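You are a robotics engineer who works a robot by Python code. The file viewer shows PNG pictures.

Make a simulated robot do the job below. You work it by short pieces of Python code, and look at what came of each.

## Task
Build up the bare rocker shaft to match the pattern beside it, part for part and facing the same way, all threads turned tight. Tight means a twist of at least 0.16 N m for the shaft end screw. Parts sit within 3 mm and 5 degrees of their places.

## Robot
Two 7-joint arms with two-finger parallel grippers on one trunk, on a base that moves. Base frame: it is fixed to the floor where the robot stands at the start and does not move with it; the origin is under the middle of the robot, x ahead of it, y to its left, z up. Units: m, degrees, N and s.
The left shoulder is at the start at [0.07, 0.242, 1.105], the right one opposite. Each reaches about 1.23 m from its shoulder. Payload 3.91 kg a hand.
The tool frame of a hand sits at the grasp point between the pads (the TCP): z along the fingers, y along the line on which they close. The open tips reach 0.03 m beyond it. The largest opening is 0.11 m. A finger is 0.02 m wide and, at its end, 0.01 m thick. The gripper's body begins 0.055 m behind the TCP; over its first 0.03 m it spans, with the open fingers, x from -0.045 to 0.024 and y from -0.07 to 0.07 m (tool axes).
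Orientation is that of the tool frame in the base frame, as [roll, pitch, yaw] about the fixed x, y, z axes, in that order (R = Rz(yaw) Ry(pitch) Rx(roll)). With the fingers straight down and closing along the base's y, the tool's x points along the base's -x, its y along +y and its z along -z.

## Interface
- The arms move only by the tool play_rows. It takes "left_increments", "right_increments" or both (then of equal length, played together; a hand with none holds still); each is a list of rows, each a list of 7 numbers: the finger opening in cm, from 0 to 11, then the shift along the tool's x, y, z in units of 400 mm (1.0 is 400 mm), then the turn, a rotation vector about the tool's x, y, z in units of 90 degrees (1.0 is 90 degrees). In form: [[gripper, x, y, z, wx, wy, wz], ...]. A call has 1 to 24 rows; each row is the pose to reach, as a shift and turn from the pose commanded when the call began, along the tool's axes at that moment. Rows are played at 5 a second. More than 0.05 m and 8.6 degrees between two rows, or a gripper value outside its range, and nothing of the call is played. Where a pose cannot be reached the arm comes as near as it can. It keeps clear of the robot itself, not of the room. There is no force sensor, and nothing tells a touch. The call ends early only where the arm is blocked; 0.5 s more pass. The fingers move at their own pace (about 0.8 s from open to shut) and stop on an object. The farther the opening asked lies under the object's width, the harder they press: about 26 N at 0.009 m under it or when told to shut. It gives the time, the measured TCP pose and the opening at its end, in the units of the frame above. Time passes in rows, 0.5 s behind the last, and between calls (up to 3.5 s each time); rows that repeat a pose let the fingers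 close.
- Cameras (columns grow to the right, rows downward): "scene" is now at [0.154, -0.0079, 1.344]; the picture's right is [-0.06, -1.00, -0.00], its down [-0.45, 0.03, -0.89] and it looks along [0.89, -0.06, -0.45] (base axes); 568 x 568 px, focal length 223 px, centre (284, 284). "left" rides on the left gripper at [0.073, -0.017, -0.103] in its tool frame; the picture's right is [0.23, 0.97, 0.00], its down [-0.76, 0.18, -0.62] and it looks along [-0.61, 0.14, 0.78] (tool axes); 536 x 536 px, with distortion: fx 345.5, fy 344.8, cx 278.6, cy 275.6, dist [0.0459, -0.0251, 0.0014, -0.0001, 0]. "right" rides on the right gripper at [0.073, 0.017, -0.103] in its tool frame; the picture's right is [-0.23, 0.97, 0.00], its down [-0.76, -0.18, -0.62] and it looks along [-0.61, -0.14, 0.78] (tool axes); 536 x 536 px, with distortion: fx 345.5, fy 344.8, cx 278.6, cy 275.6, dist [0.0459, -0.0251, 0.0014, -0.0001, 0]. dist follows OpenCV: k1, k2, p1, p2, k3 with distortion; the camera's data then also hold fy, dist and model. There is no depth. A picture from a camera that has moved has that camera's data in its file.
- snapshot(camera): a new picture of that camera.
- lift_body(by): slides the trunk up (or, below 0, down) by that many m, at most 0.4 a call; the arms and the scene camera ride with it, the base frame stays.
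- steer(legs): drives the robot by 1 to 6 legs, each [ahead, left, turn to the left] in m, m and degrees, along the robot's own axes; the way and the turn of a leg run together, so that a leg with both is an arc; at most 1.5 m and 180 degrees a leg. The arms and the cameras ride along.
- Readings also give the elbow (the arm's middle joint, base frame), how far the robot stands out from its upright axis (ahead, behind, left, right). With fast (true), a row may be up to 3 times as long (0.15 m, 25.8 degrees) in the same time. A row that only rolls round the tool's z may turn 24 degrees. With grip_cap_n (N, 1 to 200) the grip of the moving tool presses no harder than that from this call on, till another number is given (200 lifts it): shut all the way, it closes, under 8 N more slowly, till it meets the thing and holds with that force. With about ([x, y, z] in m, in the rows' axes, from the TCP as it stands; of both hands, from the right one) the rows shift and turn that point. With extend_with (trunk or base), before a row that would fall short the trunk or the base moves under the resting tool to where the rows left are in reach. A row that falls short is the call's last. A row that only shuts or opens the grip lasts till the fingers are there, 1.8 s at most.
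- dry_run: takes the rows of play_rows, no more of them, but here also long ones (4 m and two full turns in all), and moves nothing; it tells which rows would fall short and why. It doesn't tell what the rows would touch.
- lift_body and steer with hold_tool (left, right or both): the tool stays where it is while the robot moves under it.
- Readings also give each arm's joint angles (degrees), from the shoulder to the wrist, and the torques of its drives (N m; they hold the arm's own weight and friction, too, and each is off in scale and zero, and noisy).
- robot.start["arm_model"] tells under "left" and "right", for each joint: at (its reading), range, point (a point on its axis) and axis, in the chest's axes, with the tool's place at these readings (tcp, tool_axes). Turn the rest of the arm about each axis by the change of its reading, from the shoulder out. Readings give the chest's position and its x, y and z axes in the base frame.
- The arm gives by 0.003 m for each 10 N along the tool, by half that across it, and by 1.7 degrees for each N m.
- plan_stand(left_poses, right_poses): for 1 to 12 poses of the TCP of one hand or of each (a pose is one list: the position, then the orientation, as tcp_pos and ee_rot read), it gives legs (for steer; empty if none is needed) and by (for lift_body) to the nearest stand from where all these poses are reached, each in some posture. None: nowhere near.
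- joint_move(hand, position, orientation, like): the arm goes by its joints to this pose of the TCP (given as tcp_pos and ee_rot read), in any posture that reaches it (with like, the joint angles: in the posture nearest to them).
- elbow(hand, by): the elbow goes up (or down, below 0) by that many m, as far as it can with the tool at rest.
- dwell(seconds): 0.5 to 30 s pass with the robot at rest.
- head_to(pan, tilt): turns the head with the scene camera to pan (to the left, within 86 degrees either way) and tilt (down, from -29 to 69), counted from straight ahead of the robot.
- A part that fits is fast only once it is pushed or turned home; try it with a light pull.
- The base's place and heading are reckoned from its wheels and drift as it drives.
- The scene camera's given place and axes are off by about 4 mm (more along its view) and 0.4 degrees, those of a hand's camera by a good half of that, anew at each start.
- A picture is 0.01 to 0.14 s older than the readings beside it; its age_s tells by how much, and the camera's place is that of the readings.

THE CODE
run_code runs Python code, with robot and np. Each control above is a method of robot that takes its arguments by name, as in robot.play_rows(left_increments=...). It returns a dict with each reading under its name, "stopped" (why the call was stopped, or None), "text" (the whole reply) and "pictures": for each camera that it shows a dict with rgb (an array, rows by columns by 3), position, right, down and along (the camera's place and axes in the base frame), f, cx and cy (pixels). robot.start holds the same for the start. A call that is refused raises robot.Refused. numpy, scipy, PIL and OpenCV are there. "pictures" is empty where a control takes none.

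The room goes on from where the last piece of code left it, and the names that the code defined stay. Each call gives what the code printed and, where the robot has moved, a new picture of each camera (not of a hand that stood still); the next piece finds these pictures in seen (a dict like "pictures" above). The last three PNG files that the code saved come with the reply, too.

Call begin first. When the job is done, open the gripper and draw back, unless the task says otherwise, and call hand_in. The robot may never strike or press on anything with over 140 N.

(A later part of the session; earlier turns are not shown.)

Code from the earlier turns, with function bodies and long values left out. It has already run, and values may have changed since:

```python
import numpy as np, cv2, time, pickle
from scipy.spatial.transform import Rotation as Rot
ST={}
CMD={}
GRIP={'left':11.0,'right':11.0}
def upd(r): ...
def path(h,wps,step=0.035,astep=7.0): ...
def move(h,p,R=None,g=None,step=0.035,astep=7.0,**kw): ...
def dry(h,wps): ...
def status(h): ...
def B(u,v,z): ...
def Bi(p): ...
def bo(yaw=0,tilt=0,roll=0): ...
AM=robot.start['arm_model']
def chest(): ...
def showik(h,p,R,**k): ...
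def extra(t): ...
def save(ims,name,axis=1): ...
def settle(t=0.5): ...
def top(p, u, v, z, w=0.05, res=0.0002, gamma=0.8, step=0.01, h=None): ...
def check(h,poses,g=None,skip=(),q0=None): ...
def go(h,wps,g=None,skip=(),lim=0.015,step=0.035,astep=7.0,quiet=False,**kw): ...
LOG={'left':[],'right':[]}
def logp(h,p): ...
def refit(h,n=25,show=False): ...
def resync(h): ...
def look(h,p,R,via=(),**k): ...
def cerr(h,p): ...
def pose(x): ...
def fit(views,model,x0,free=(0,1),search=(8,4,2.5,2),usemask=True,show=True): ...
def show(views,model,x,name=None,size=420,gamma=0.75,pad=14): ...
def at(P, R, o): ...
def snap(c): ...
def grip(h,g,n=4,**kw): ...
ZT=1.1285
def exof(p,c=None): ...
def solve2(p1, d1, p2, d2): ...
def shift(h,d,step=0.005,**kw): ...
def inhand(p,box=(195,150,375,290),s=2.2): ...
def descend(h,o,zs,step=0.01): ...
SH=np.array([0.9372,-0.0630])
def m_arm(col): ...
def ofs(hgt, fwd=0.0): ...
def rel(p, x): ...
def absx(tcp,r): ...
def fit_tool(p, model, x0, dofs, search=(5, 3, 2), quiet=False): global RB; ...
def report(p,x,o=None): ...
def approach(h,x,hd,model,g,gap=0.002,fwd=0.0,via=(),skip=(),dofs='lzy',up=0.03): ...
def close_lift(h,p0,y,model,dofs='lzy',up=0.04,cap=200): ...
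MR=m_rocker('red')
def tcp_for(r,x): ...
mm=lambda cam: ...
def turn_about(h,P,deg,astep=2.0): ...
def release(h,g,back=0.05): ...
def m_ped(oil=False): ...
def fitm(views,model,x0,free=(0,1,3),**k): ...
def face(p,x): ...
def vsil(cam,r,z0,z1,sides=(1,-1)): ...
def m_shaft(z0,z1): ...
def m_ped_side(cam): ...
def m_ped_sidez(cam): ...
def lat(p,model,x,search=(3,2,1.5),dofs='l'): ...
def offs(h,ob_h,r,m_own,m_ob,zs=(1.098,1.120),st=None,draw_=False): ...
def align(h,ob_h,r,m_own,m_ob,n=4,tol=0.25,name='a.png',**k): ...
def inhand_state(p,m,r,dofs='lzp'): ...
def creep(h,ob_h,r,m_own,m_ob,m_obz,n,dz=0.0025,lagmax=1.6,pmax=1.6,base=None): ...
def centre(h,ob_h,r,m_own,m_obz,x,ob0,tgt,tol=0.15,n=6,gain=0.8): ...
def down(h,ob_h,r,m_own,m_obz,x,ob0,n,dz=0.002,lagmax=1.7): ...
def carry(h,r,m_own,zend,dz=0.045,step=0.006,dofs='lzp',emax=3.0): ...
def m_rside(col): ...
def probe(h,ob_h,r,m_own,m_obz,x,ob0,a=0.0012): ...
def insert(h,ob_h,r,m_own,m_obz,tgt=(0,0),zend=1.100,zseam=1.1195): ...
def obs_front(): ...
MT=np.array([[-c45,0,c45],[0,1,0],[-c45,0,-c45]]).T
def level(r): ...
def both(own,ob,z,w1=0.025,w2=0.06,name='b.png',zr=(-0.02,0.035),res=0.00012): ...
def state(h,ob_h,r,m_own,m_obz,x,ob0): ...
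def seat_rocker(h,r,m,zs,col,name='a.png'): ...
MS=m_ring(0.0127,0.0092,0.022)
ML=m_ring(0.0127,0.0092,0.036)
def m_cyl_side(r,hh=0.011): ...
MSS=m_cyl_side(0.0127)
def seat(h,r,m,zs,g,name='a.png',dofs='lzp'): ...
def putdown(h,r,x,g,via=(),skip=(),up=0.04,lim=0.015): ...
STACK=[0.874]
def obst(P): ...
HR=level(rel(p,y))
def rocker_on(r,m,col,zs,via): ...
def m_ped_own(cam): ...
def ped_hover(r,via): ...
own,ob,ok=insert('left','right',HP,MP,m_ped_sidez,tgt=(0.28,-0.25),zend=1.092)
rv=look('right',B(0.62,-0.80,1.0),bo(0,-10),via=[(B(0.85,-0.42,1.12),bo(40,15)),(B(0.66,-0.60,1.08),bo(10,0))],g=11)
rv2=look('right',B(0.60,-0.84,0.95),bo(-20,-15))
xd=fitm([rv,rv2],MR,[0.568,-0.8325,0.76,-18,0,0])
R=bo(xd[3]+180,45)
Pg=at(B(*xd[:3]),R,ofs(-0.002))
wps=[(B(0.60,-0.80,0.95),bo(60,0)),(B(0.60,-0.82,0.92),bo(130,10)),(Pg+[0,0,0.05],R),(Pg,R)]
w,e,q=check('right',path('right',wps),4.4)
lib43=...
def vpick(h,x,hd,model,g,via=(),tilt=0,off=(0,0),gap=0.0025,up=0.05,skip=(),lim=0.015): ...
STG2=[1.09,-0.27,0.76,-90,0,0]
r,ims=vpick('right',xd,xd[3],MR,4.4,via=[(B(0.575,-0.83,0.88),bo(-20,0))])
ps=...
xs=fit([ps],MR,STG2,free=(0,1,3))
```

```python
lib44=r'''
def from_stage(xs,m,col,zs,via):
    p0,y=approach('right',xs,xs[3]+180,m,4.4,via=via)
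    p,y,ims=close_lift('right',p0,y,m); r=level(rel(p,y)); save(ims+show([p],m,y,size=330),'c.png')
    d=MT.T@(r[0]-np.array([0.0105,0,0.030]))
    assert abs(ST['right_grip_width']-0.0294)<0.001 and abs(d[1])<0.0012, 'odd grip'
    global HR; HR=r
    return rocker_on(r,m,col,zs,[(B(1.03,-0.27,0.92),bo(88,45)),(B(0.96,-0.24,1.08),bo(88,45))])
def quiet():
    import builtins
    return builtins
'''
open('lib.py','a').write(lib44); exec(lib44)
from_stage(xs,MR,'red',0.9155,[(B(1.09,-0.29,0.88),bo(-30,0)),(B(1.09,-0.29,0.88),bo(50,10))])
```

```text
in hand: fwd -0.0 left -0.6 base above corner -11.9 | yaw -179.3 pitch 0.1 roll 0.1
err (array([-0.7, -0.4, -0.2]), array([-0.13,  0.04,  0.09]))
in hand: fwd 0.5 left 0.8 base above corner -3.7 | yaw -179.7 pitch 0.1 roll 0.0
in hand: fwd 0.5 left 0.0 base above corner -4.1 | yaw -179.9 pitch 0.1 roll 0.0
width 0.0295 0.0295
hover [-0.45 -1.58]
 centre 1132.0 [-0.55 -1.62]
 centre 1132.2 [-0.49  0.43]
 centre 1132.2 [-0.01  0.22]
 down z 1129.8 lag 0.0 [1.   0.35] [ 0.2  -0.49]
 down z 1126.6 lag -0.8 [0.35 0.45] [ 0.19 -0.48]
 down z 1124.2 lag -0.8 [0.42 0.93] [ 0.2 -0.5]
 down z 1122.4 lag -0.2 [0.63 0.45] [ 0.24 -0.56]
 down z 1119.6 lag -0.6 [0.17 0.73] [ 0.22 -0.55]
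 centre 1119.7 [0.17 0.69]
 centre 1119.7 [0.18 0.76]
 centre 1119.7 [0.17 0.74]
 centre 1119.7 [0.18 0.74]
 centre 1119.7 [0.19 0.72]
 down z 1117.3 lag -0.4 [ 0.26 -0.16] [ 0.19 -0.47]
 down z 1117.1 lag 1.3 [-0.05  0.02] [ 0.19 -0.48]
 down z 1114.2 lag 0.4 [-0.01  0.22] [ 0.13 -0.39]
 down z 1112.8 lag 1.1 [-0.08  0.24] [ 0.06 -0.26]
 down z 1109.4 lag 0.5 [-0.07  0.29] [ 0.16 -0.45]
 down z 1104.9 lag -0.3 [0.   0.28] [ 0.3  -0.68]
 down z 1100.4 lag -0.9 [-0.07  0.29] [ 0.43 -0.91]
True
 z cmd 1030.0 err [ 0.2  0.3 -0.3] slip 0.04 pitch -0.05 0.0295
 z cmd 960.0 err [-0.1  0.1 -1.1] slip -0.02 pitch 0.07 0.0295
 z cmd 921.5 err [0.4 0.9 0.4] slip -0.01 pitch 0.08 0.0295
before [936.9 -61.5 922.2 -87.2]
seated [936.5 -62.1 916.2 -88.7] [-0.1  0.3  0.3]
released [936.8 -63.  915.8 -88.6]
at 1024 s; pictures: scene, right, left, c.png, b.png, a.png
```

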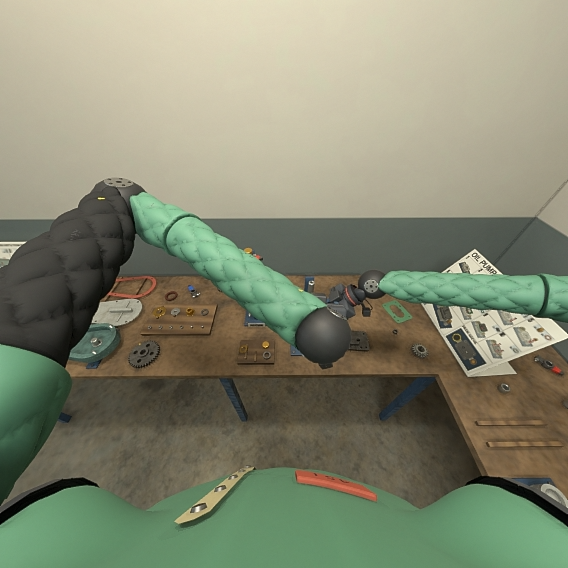

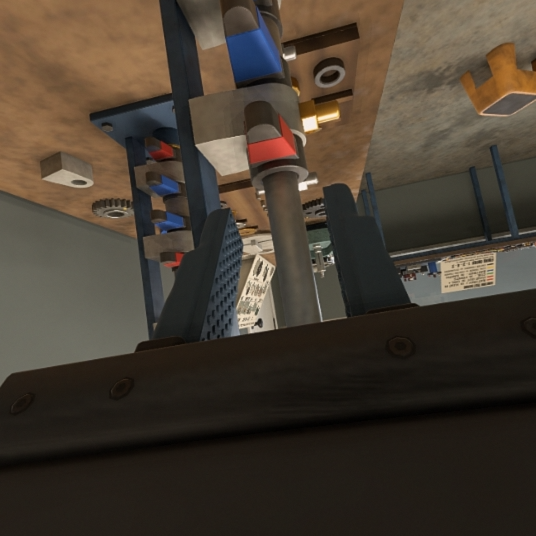

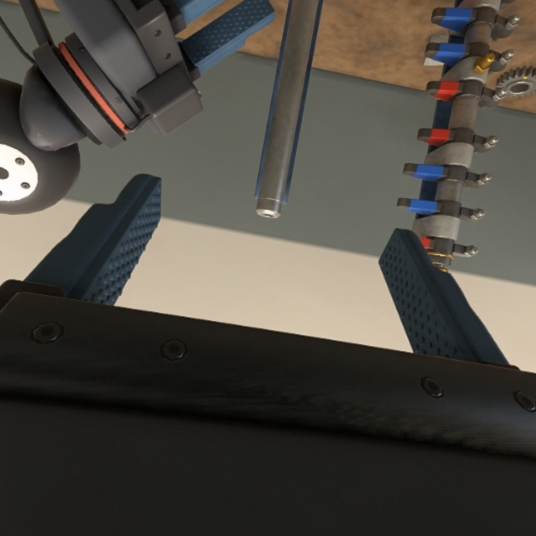

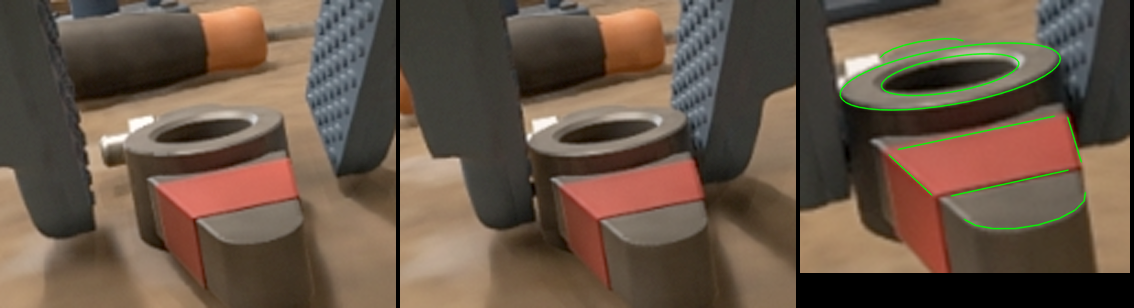

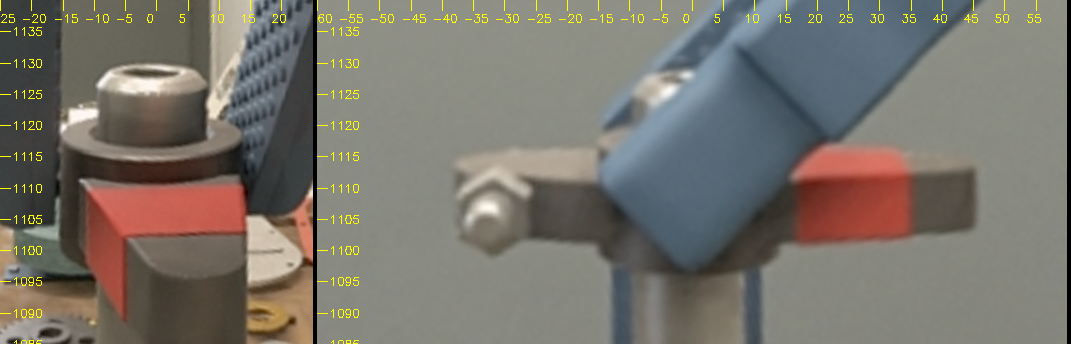

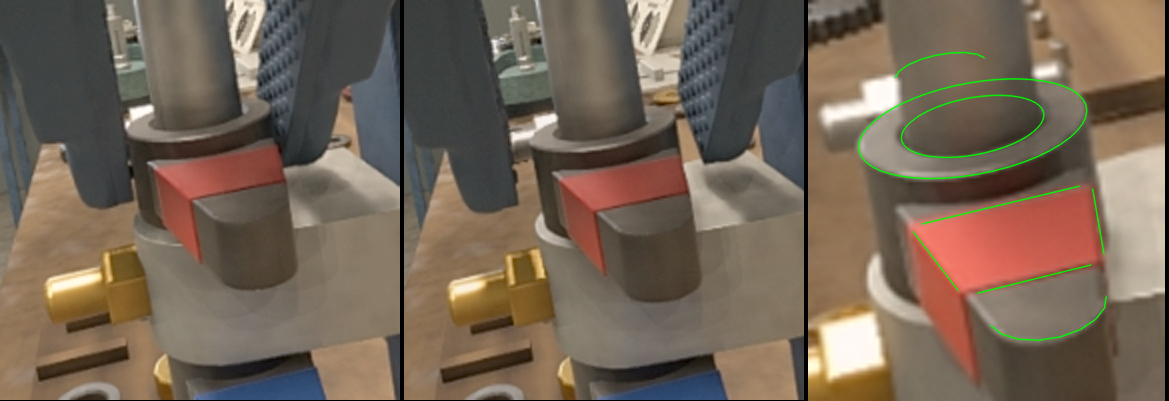

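```python
go('right',[(B(0.94,-0.22,1.03),bo(88,45))],skip=('shaft',),g=8)
sl=look('right',B(0.685,-0.925,0.87),bo(-40,5),via=[(B(0.85,-0.42,1.10),bo(30,15)),(B(0.66,-0.62,1.05),bo(-20,5)),(B(0.65,-0.85,0.93),bo(-40,5))]); status('right')
xl=fit([sl],ML,[0.702,-0.939,0.76,0,0,0],free=(0,1),search=(12,6,3,2)); save(show([sl],ML,xl),'a.png')
```

```text
right tcp [ 0.8624 -0.7658  0.8714] [-179.9, 5.2, 152.0] w 0.0799 err mm [ 2.5 -0.3  1.3] deg [-0.18 -0.13  0.17] 
  q [73.7, 102.0, -114.8, 86.8, 94.2, -44.4, 23.1] elbow [0.4642, -0.6732, 1.3874]
fit [ 705.3 -939.   760.     0.     0.     0. ] res px 0.25 n 170
at 1033 s; pictures: scene, right, a.png
```

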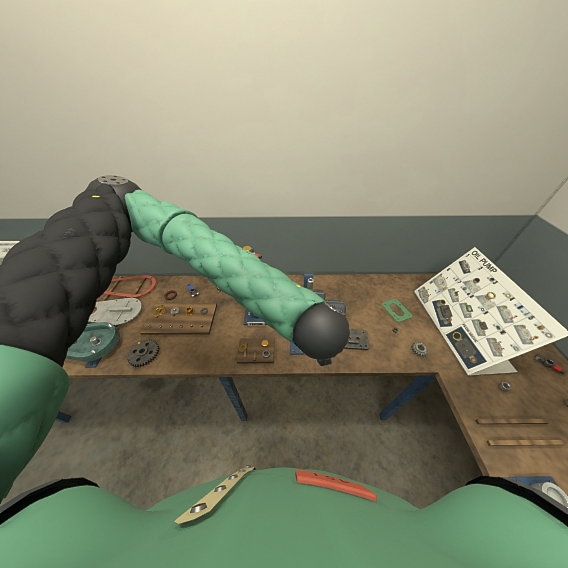

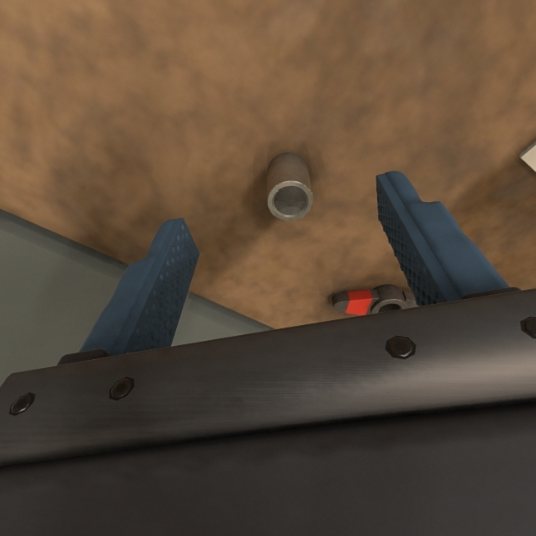

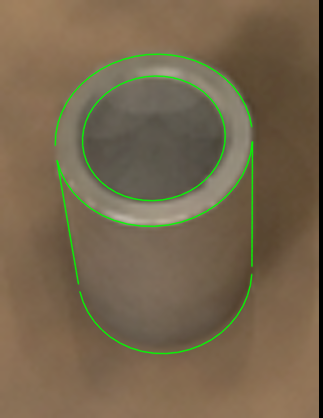

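```python
lib45=r'''
def inhand_state(p,m,r,dofs='lzp'):
    if getattr(m,'ring',False): dofs='lz'
    y=fit_tool(p,m,absx(p['tcp'],r),dofs,search=(4,2.5,2)); t,R=rel(p,y)
    return (t-r[0])@np.array([-.707,0,-.707])*1000, np.degrees(Rot.from_matrix(R@r[1].T).as_rotvec()[1])
def spacer_on(r,m,zs,hgt,via):
    P_,R_=tcp_for(r,[SH[0],SH[1],ZT+0.03,90,0,0])
    go('right',list(via)+[(B(0.945,-0.17,1.18),bo(88,45)),(P_,R_)],quiet=True); obs_front()
    move('right',*tcp_for(r,[SH[0],SH[1],ZT+0.003,90,0,0]),step=0.008); settle(0.8)
    own,ob,o,ims=offs('right','left',r,m,MSS); print('hover',np.round(o,2))
    if max(abs(o[0]),abs(o[1]))>2.2: both(own,ob,ZT); print('check'); return False
    own,ob,ok=insert('right','left',r,m,MSS); print(ok); both(own,ob,1.105,w2=0.03,res=0.00016)
    if ok: seat('right',r,m,zs,3.5,dofs='lz'); STACK[0]=zs+hgt
    return ok
'''
open('lib.py','a').write(lib45); exec(lib45); MS.ring=True; ML.ring=True
p0,y=approach('right',xl,-40,ML,4.0,dofs='lz',up=0.045,gap=0.004)
p,y,ims=close_lift('right',p0,y,ML,dofs='lz'); HS=(rel(p,y)[0],MT); save(ims+show([p],ML,y,size=330),'c.png')
assert abs(ST['right_grip_width']-0.025)<0.0012
spacer_on(HS,ML,0.9337,0.036,[(B(0.66,-0.85,0.95),bo(-35,45)),(B(0.70,-0.58,1.0),bo(0,45)),(B(0.90,-0.36,1.06),bo(55,45))])
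```

```text
in hand: fwd -0.5 left -0.1 base above corner -14.1 | yaw 40.3 pitch -0.0 roll 0.1
err (array([ 0.1, -0.9,  0.5]), array([-0.1 , -0.07, -0.3 ]))
in hand: fwd -0.8 left 0.5 base above corner -5.5 | yaw 40.3 pitch 0.1 roll 0.1
in hand: fwd -0.8 left 0.7 base above corner -4.1 | yaw 40.3 pitch 0.1 roll 0.1
width 0.0249 0.0249
hover [ 0.62 -1.25]
 centre 1129.1 [ 0.57 -1.19]
 centre 1128.5 [ 0.38 -0.46]
 centre 1129.5 [-0.17  0.29]
 down z 1127.5 lag 0.4 [-0.01  0.16] [0.04 0.  ]
 down z 1127.5 lag 2.8 [0.03 0.18] [0.05 0.  ]
HALT
False
at 1060 s; pictures: scene, right, c.png, b.png
```

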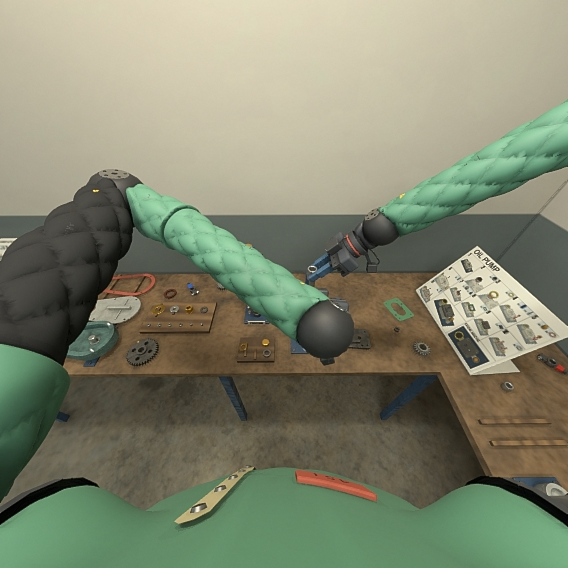

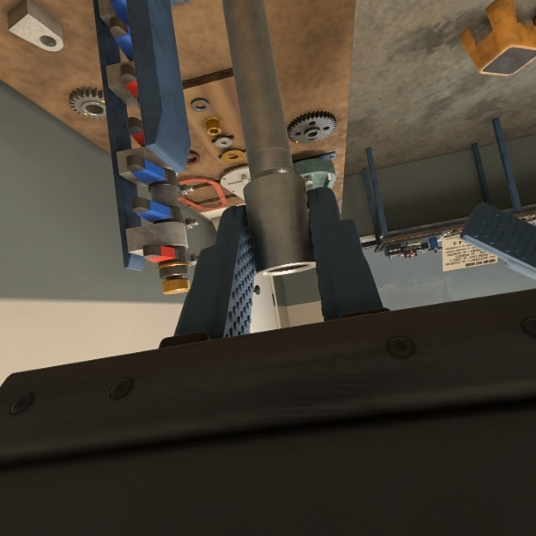

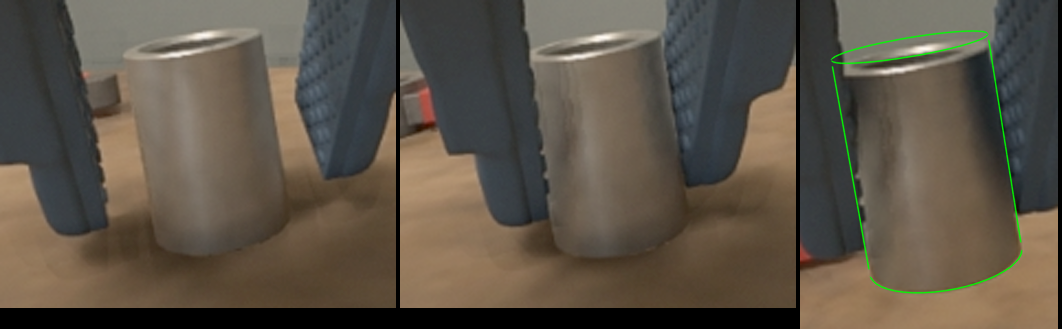

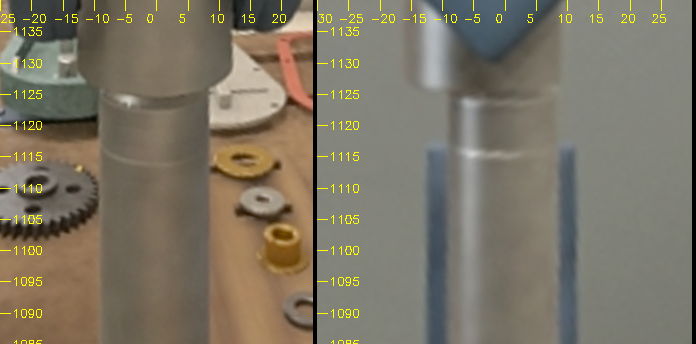

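```python
shift('right',[0,0,0.006],step=0.002); shift('right',0.0033*exof(ob)); settle(0.8)
HS=(HS[0]+MT@np.array([0.0040,0,-0.0011]),MT)
own,ob,o,ims=offs('right','left',HS,ML,MSS,draw_=True); print(o); save(ims,'a.png'); both(own,ob,ZT,w2=0.03,zr=(-0.02,0.045),res=0.0001)
```

```text
[-4.2780869015450085, 2.9887368224120765]
at 1063 s; pictures: scene, right, a.png, b.png
```

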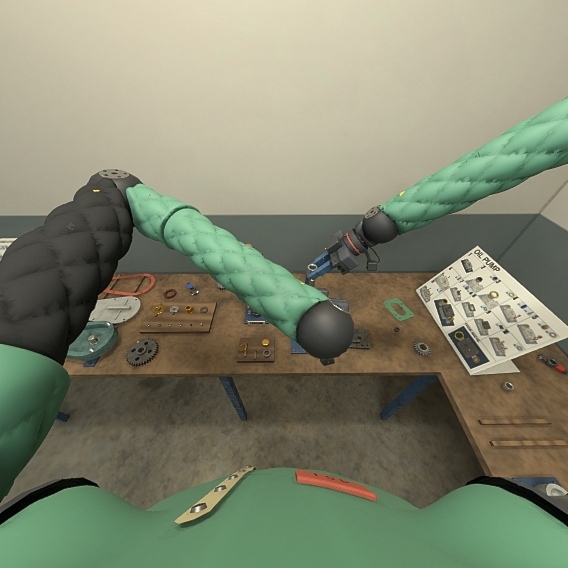

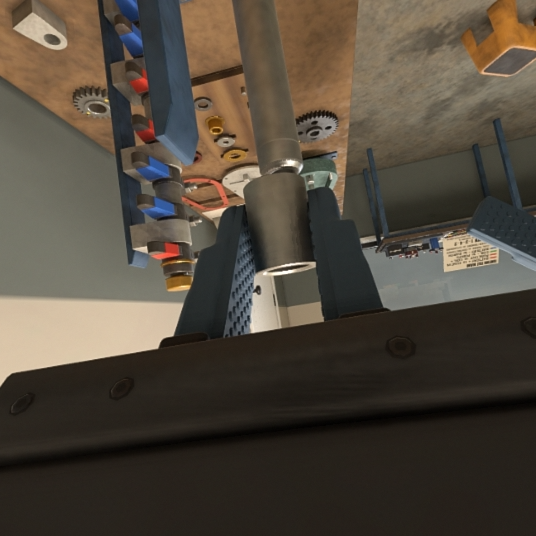

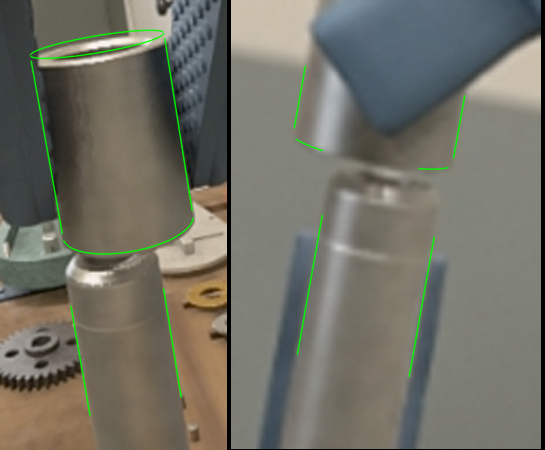

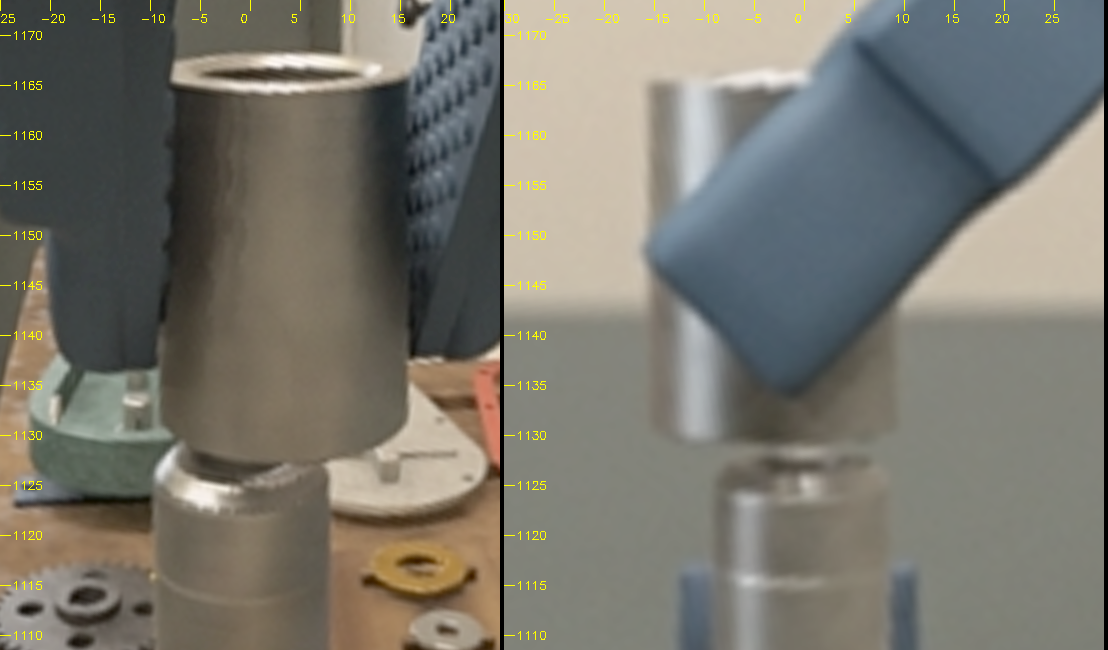

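```python
HS=(HS[0]+MT@np.array([-0.0014,0,0.0]),MT)
shift('right',solve2(own,o[0],ob,o[1])); settle(0.8)
own,ob,o,ims=offs('right','left',HS,ML,MSS,draw_=True); print(o); both(own,ob,ZT,w2=0.03,zr=(-0.02,0.045),res=0.00013,name='c.png')
assert max(abs(o[0]),abs(o[1]))<1.5
own,ob,ok=insert('right','left',HS,ML,MSS); print(ok); both(own,ob,1.105,w2=0.03,res=0.00016)
if ok: seat('right',HS,ML,0.9337,3.5,dofs='lz'); STACK[0]=0.9337+0.036
```

```text
[0.4151868783027144, 0.13798371289685832]
 centre 1131.8 [0.57 0.27]
 centre 1131.2 [0.31 0.14]
 centre 1131.5 [-0.21 -0.56]
 centre 1131.4 [-0.2  -0.53]
 centre 1131.2 [0.4  0.32]
 down z 1129.4 lag 0.6 [0.12 0.13] [-0.76  0.  ]
 down z 1126.2 lag -0.2 [-0.32  1.03] [-0.39  0.  ]
 down z 1123.6 lag -0.3 [0.7  0.31] [-0.39 -0.  ]
 down z 1121.4 lag -0.1 [0.11 0.28] [-0.39  0.  ]
 down z 1118.5 lag -0.6 [0.38 0.25] [-0.36 -0.  ]
 centre 1118.6 [0.33 0.3 ]
 centre 1118.6 [0.31 0.25]
 centre 1118.7 [0.34 0.25]
 centre 1118.6 [0.32 0.25]
 centre 1118.8 [0.03 0.18]
 down z 1116.8 lag -0.0 [0.06 0.03] [-0.41  0.  ]
 down z 1115.4 lag 0.6 [0.08 0.02] [-0.4  0. ]
 down z 1112.7 lag -0.1 [0.05 0.02] [-0.4  0. ]
 down z 1111.2 lag 0.4 [ 0.01 -0.03] [-0.4  0. ]
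 down z 1107.5 lag 0.2 [ 0.02 -0.01] [-0.64 -0.  ]
 down z 1103.9 lag 0.4 [ 0.06 -0.09] [-0.42  0.  ]
 down z 1099.7 lag 0.0 [0.08 0.  ] [-0.43  0.  ]
True
 z cmd 1030.0 err [-1.3  0.5  1. ] slip 0.11 pitch -0.00 0.0249
 z cmd 960.0 err [-1.5  0.2  0.3] slip 0.24 pitch -0.00 0.0249
STOPPED None right hand out of reach, approached as far as the arm can: row 1 (row 1: joint 1, 2 at its end (1 is at the shoulder); short by 0.006 m and 0.0 degrees)
right joints allow a turn about the tool's z of: [130.0, -220.0]
Traceback (most recent call last):
  File "code104", line 7, in <module>
    if ok: seat('right',HS,ML,0.9337,3.5,dofs='lz'); STACK[0]=0.9337+0.036
           ~~~~^^^^^^^^^^^^^^^^^^^^^^^^^^^^^^^^^^^^
RuntimeError: stopped
at 1094 s; pictures: scene, right, c.png, b.png
```

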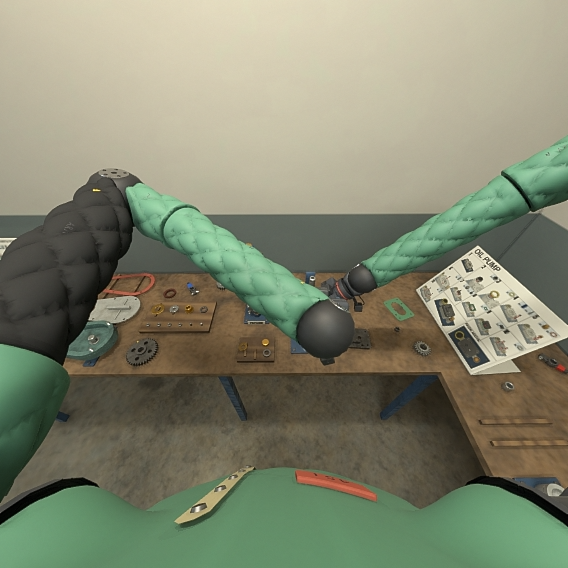

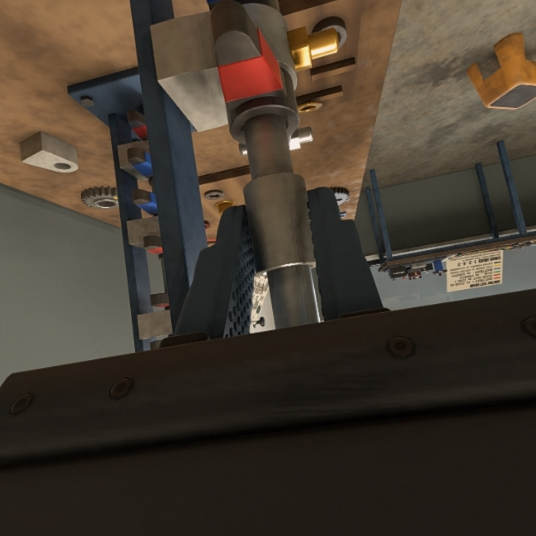

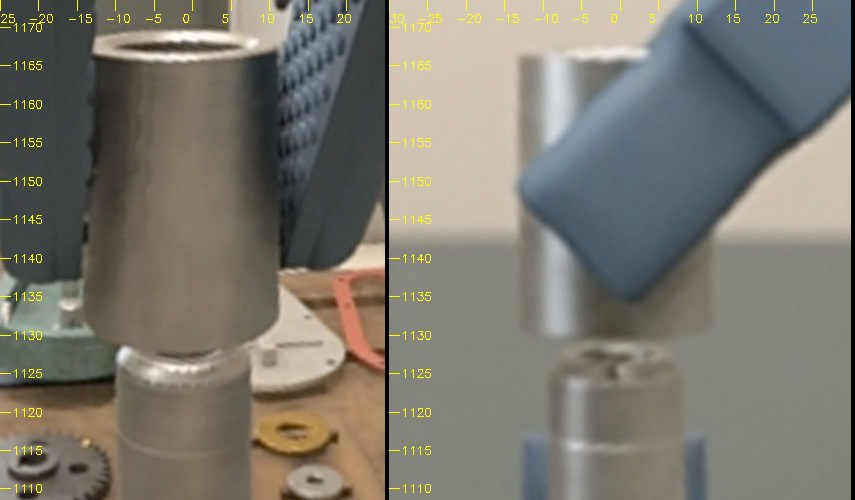

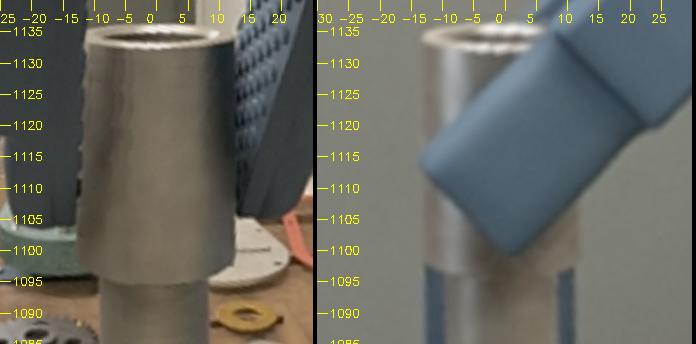

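```python
status('right')
status('left')
import inspect
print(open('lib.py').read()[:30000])
```

```text
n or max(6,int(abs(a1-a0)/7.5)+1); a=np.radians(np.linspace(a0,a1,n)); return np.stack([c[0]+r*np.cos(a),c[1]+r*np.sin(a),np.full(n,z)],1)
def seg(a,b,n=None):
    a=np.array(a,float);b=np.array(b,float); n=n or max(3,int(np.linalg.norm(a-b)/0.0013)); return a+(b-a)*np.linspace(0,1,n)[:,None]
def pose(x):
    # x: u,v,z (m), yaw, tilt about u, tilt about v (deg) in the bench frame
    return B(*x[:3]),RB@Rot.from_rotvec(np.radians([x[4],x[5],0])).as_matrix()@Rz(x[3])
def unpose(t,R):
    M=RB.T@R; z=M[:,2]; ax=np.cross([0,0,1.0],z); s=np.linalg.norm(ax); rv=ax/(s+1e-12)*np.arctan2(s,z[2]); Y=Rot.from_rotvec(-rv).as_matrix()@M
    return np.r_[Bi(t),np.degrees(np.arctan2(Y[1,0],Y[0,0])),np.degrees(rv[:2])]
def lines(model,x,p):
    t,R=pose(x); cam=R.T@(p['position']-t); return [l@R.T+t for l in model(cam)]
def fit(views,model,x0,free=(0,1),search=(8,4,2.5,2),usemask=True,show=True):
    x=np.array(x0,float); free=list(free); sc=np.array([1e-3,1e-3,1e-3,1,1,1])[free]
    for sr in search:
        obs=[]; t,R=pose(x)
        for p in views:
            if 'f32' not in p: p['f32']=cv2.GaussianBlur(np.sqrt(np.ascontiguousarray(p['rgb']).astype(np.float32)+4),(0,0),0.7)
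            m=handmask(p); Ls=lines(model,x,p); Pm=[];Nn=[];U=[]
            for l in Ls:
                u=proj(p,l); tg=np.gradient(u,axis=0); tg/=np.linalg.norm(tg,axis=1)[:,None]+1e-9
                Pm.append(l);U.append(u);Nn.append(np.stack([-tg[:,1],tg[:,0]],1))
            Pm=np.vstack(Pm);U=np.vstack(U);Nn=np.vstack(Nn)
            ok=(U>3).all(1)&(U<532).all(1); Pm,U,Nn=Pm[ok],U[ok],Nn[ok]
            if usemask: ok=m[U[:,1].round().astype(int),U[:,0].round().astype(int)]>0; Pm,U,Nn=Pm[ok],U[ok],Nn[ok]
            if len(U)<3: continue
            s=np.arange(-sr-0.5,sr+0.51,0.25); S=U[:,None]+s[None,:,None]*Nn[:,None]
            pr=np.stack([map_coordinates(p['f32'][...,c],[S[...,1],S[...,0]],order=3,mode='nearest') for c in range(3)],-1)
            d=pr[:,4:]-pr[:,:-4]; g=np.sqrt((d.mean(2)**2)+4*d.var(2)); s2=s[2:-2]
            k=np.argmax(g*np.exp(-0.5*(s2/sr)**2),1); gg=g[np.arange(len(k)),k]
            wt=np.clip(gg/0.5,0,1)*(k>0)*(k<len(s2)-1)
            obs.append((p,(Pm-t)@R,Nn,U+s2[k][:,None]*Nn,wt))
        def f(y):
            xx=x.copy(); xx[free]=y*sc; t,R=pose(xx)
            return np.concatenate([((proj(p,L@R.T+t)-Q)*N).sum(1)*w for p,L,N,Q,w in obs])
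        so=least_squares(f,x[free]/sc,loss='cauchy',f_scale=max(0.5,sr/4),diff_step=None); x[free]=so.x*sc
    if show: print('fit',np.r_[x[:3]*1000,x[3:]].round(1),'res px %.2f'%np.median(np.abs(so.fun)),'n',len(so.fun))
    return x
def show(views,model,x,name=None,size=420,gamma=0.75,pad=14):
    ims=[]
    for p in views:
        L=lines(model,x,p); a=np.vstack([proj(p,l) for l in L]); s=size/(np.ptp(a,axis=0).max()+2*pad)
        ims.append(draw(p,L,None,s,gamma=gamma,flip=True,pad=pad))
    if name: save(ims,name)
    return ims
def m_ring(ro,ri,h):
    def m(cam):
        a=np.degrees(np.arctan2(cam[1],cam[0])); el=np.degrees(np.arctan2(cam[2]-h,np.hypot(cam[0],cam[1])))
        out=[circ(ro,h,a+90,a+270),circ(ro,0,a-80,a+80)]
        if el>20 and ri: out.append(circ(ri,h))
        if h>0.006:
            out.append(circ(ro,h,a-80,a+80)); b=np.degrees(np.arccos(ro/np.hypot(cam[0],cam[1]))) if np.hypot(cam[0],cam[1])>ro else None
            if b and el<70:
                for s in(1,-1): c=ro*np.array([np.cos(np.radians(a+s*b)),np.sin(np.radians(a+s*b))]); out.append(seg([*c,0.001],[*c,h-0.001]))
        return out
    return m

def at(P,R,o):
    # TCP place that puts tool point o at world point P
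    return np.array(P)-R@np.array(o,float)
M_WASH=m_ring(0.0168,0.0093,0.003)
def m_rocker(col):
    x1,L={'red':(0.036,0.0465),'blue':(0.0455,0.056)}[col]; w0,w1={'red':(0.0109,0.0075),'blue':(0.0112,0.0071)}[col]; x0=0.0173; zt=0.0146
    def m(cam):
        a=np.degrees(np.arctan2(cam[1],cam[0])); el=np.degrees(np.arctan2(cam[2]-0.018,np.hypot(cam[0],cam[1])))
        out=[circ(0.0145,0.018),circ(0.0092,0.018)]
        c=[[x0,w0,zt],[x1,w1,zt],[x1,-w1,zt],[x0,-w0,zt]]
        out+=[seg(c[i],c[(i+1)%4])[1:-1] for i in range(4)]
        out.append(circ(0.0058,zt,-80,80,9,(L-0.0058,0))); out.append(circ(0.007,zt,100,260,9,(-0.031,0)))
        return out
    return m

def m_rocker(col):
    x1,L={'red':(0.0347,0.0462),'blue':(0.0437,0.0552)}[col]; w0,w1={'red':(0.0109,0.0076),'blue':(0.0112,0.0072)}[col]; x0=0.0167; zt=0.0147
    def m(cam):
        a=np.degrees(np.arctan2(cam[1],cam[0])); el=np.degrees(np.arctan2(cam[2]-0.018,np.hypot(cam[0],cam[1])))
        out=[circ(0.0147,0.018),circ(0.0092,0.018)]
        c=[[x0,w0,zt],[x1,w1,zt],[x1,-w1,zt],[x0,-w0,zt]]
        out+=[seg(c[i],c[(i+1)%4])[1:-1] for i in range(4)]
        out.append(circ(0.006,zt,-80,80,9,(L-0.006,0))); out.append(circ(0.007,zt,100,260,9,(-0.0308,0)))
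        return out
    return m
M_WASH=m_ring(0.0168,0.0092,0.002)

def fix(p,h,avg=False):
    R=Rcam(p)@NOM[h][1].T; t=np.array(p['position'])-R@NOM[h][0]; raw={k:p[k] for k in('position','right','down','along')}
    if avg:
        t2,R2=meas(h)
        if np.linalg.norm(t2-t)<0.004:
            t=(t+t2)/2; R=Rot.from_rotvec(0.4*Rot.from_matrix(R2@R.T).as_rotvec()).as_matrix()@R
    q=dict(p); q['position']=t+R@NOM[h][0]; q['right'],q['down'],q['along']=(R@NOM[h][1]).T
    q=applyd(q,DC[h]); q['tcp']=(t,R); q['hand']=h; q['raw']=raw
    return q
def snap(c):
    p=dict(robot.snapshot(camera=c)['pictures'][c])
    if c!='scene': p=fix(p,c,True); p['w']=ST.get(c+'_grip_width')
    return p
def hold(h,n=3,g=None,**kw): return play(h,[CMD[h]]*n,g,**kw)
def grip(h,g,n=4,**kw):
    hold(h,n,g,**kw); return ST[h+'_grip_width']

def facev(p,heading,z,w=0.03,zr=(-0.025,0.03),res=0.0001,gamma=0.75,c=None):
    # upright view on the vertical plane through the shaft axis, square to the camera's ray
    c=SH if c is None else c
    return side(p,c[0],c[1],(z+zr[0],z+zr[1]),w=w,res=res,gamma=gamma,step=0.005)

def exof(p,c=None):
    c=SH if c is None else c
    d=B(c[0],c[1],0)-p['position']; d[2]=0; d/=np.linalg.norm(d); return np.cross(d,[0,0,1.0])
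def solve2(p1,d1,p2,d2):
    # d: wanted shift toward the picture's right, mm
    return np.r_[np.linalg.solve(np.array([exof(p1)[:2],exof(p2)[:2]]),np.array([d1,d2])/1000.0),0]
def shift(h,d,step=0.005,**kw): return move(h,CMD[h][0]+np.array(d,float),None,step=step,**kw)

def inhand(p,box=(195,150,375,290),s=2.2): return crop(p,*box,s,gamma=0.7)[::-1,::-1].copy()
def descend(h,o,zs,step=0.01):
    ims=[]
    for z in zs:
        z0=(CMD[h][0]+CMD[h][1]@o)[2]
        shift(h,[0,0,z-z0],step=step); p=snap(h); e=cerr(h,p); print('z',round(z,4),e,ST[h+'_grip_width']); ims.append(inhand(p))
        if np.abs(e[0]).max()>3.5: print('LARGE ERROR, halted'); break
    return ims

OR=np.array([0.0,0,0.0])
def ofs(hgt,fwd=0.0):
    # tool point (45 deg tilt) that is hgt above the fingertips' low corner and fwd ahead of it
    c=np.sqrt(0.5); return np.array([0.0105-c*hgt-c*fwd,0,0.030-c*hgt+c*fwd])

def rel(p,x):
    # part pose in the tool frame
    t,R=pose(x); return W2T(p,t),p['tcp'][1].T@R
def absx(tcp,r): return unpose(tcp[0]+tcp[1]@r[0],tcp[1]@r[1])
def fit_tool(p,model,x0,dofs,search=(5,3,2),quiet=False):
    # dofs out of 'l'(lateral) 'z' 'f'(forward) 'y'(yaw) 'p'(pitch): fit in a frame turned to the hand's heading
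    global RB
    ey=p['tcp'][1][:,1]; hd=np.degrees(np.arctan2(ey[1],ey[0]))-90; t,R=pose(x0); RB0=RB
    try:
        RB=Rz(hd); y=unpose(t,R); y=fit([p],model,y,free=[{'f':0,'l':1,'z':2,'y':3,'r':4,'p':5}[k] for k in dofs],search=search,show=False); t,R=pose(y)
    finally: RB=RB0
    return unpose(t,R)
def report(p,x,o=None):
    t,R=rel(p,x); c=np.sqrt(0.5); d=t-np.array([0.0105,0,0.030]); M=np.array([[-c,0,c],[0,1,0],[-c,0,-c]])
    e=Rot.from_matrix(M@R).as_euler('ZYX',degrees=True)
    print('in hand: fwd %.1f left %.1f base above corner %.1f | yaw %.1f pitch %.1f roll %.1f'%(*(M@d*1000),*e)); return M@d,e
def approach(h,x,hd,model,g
at 1094 s; pictures: none, as the robot has not moved
```

```python
s=open('lib.py').read(); i=s.find('def approach(h,x,hd')
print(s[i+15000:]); status('right'); status('left'); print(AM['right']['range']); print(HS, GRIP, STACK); print(Bi(CMD['right'][0]), absx(CMD['right'],HS))
```

```text
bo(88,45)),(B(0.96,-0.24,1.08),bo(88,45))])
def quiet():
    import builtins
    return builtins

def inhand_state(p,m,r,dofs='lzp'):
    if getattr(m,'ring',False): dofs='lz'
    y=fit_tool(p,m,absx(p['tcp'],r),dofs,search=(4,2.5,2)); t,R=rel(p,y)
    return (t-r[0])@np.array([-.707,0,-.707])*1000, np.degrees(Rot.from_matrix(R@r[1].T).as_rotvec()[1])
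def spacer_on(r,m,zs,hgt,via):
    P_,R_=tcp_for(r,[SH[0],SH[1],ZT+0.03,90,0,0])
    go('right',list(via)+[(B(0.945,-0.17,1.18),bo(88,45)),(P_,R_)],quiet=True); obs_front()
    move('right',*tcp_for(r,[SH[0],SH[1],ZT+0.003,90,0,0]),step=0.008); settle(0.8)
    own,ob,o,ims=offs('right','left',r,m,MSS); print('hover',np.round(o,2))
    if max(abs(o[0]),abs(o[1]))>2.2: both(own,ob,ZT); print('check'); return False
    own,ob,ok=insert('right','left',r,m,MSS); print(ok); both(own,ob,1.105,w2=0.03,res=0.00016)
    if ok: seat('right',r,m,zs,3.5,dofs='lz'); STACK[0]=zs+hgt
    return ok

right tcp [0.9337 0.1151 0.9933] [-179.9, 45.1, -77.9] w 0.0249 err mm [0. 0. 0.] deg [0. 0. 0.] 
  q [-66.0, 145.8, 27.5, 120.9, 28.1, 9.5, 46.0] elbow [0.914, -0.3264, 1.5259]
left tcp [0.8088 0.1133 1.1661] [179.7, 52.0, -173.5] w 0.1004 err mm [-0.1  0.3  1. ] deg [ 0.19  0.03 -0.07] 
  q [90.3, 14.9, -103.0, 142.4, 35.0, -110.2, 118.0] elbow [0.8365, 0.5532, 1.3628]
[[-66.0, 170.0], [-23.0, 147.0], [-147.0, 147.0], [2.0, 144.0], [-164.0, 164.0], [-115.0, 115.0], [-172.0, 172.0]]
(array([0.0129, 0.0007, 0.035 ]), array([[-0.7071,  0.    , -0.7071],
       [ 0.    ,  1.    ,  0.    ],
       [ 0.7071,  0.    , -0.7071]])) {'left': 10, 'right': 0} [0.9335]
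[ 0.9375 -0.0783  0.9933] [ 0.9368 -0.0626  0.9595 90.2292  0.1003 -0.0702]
at 1094 s; pictures: none, as the robot has not moved
```

```python
print(ST['chest position'],ST['chest axes'])
own=resync('right'); print(absx(own['tcp'],HS)); s0=inhand_state(own,ML,HS,'lz')
for dz in (0.010,0.010):
    r=upd(robot.lift_body(by=-dz)); print(r['stopped'],extra(r['text']))
    for k in('left','right'): CMD[k]=(CMD[k][0]-[0,0,dz],CMD[k][1]); LOG[k].clear()
    settle(0.5); own=snap('right'); print(absx(own['tcp'],HS),cerr('right',own),inhand_state(own,ML,HS,'lz'),s0,ST['chest position'])
save([inhand(own,(180,90,380,290),3)],'a.png')
```

```text
[0.3297, 0.0926, 1.3692] [[0.9794, 0.2015, -0.0093], [-0.2015, 0.9795, 0.0018], [0.0095, 0.0001, 1.0]]
[ 0.9368 -0.0634  0.9595 90.127   0.0461 -0.0809]
None 
[ 0.937  -0.0624  0.9499 90.1694  0.129  -0.1453] (array([0.2, 1. , 0.4]), array([ 0.08, -0.06,  0.04])) (np.float64(-0.1969645168365323), np.float64(1.1376451624725143e-10)) (np.float64(-0.18026662363550464), np.float64(8.480285140498198e-11)) [0.3303, 0.0934, 1.3618]
None 
[ 0.9369 -0.0626  0.94   90.0362  0.0347 -0.1703] (array([-0. ,  0.8,  0.6]), array([-0.01, -0.09, -0.09])) (np.float64(-0.25872413090685825), np.float64(3.4206742462331055e-11)) (np.float64(-0.18026662363550464), np.float64(8.480285140498198e-11)) [0.3305, 0.0936, 1.3488]
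at 1097 s; pictures: scene, right, left, a.png
```

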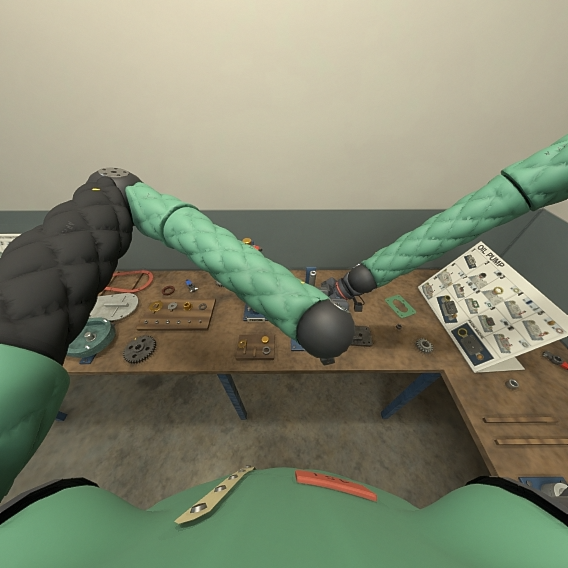

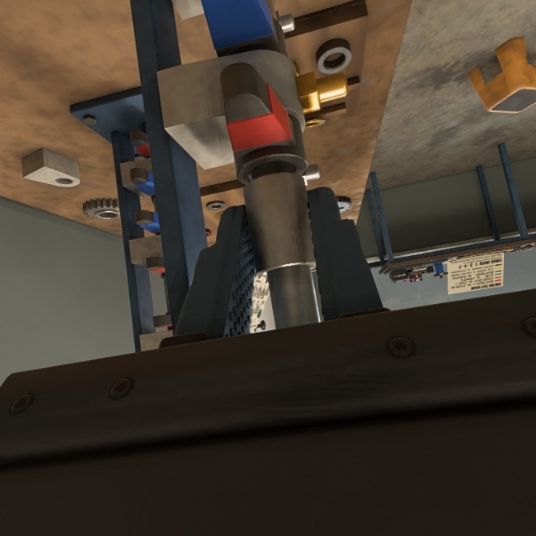

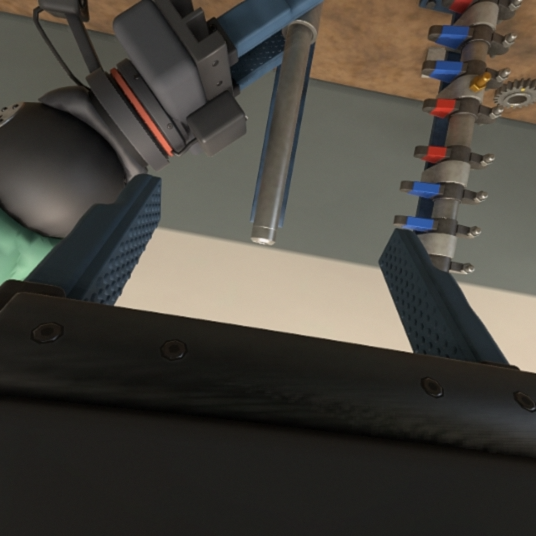

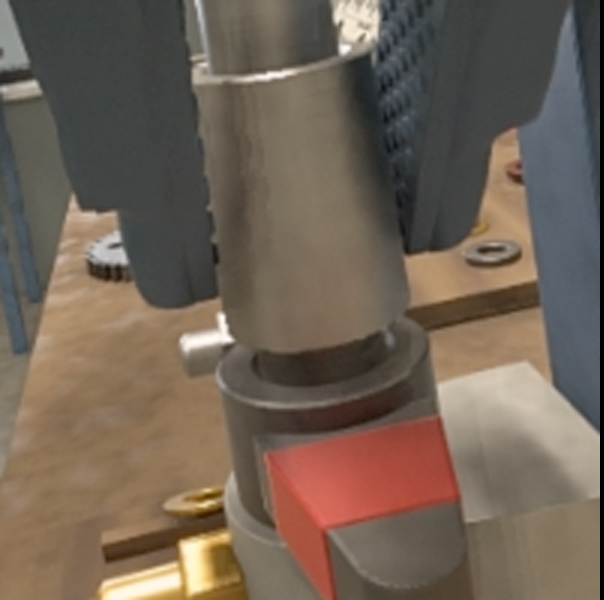

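```python
dz=0.006
r=upd(robot.lift_body(by=-dz)); print(r['stopped'],extra(r['text']))
for k in('left','right'): CMD[k]=(CMD[k][0]-[0,0,dz],CMD[k][1]); LOG[k].clear()
settle(0.5); own=snap('right'); print(absx(own['tcp'],HS),cerr('right',own),inhand_state(own,ML,HS,'lz'),ST['chest position'])
grip('right',3.5,3,grip_cap_n=200); p1=snap('right')
print(dry('right',[(CMD['right'][0]-0.06*CMD['right'][1][:,2],None)]))
save([inhand(own,(180,90,380,290),2),inhand(p1,(180,90,380,290),2)],'a.png'); STACK[0]=0.9697
```

```text
None 
[ 0.9372 -0.0624  0.9348 90.0922  0.1167 -0.1814] (array([0.3, 1. , 1.3]), array([ 0.07, -0.1 , -0.03])) (np.float64(-0.5777224304531757), np.float64(9.278404593608017e-11)) [0.3289, 0.0928, 1.3453]
every row is in reach
at 1100 s; pictures: scene, right, left, a.png
```

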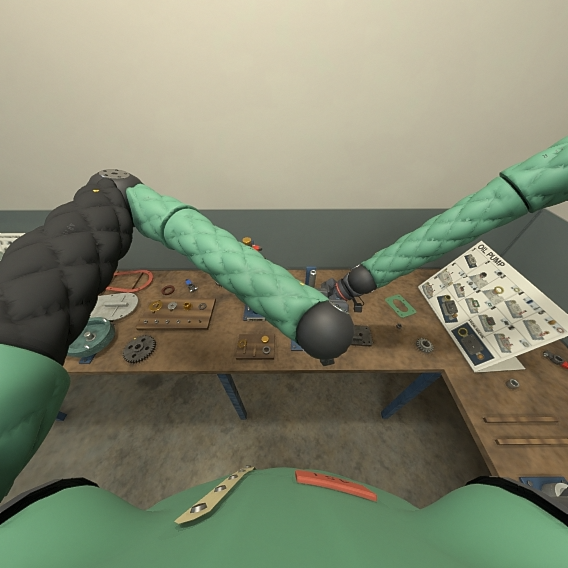

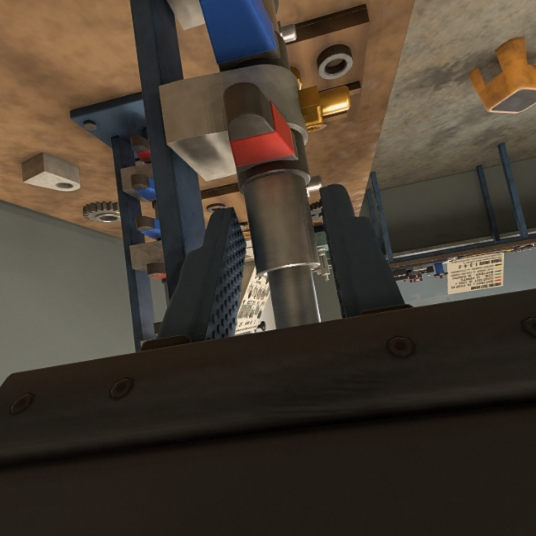

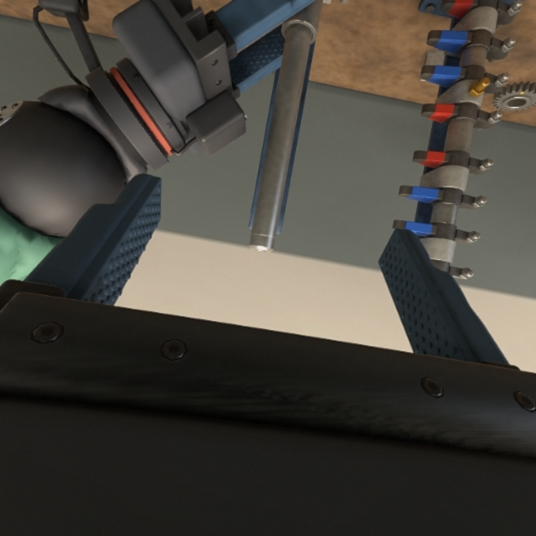

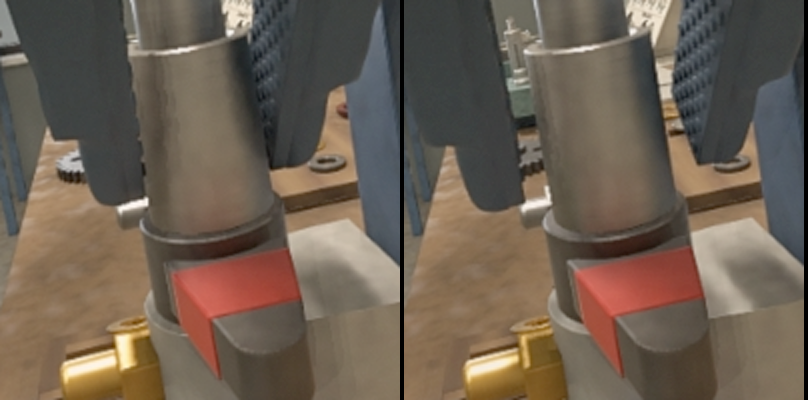

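```python
shift('right',-0.06*CMD['right'][1][:,2],step=0.01)
go('right',[(B(0.92,-0.27,1.15),bo(88,45))],g=6)
dz=0.026
r=upd(robot.lift_body(by=dz)); print(r['stopped'],extra(r['text']))
resync('left'); resync('right'); status('right')
showik('right',*CMD['right'])
for by in(-0.15,-0.15):
    r=upd(robot.elbow(hand='right',by=by)); print(r['stopped'],extra(r['text'])); status('right')
```

```text
near right {'shaft': (0.038, 'hand', 0)}
None 
right tcp [ 0.9539 -0.0776  1.1782] [179.8, 45.1, -80.7] w 0.0597 err mm [0.3 0.1 0.3] deg [ 0.01 -0.04 -0.02] 
  q [-29.8, 135.3, 1.9, 126.1, 7.4, 31.7, 66.4] elbow [0.7314, -0.456, 1.6852]
   [-33. 125.  11. 125. -15.  33.  88.] margin 19 elbow(B) [ 0.6  -0.66  1.61]
   [-38. 116.  21. 125. -33.  37. 104.] margin 19 elbow(B) [ 0.58 -0.7   1.54]
   [ 24.  61. -17. 125. 104. -79. -43.] margin 19 elbow(B) [ 0.54 -0.69  1.13]
   [  93.   78. -100.  125.  -58.   53.  125.] margin 19 elbow(B) [ 0.55 -0.74  1.37]
   [130. -18. 142. 125.  79.  86.   8.] margin 5 elbow(B) [ 0.82 -0.08  1.68]
   [ -31.  144.   -3.  125. -155.  -35. -130.] margin 3 elbow(B) [ 0.66 -0.54  1.72]
None 
right tcp [ 0.9543 -0.0776  1.177 ] [179.7, 45.1, -80.8] w 0.0597 err mm [ 0.7  0.1 -0.9] deg [-0.    0.03 -0.05] 
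  q [-38.2, 114.2, 21.9, 126.1, -36.3, 37.4, 106.6] elbow [0.7009, -0.573, 1.5346]
None right hand out of reach, approached as far as the arm can: row 1
right tcp [ 0.9547 -0.0773  1.1773] [179.7, 45.1, -80.8] w 0.0597 err mm [ 1.1  0.4 -0.6] deg [-0.    0.03 -0.05] 
  q [-63.2, 103.6, 53.2, 126.0, -53.3, 47.2, 121.2] elbow [0.6842, -0.6063, 1.4239]
at 1109 s; pictures: scene, right, left
```

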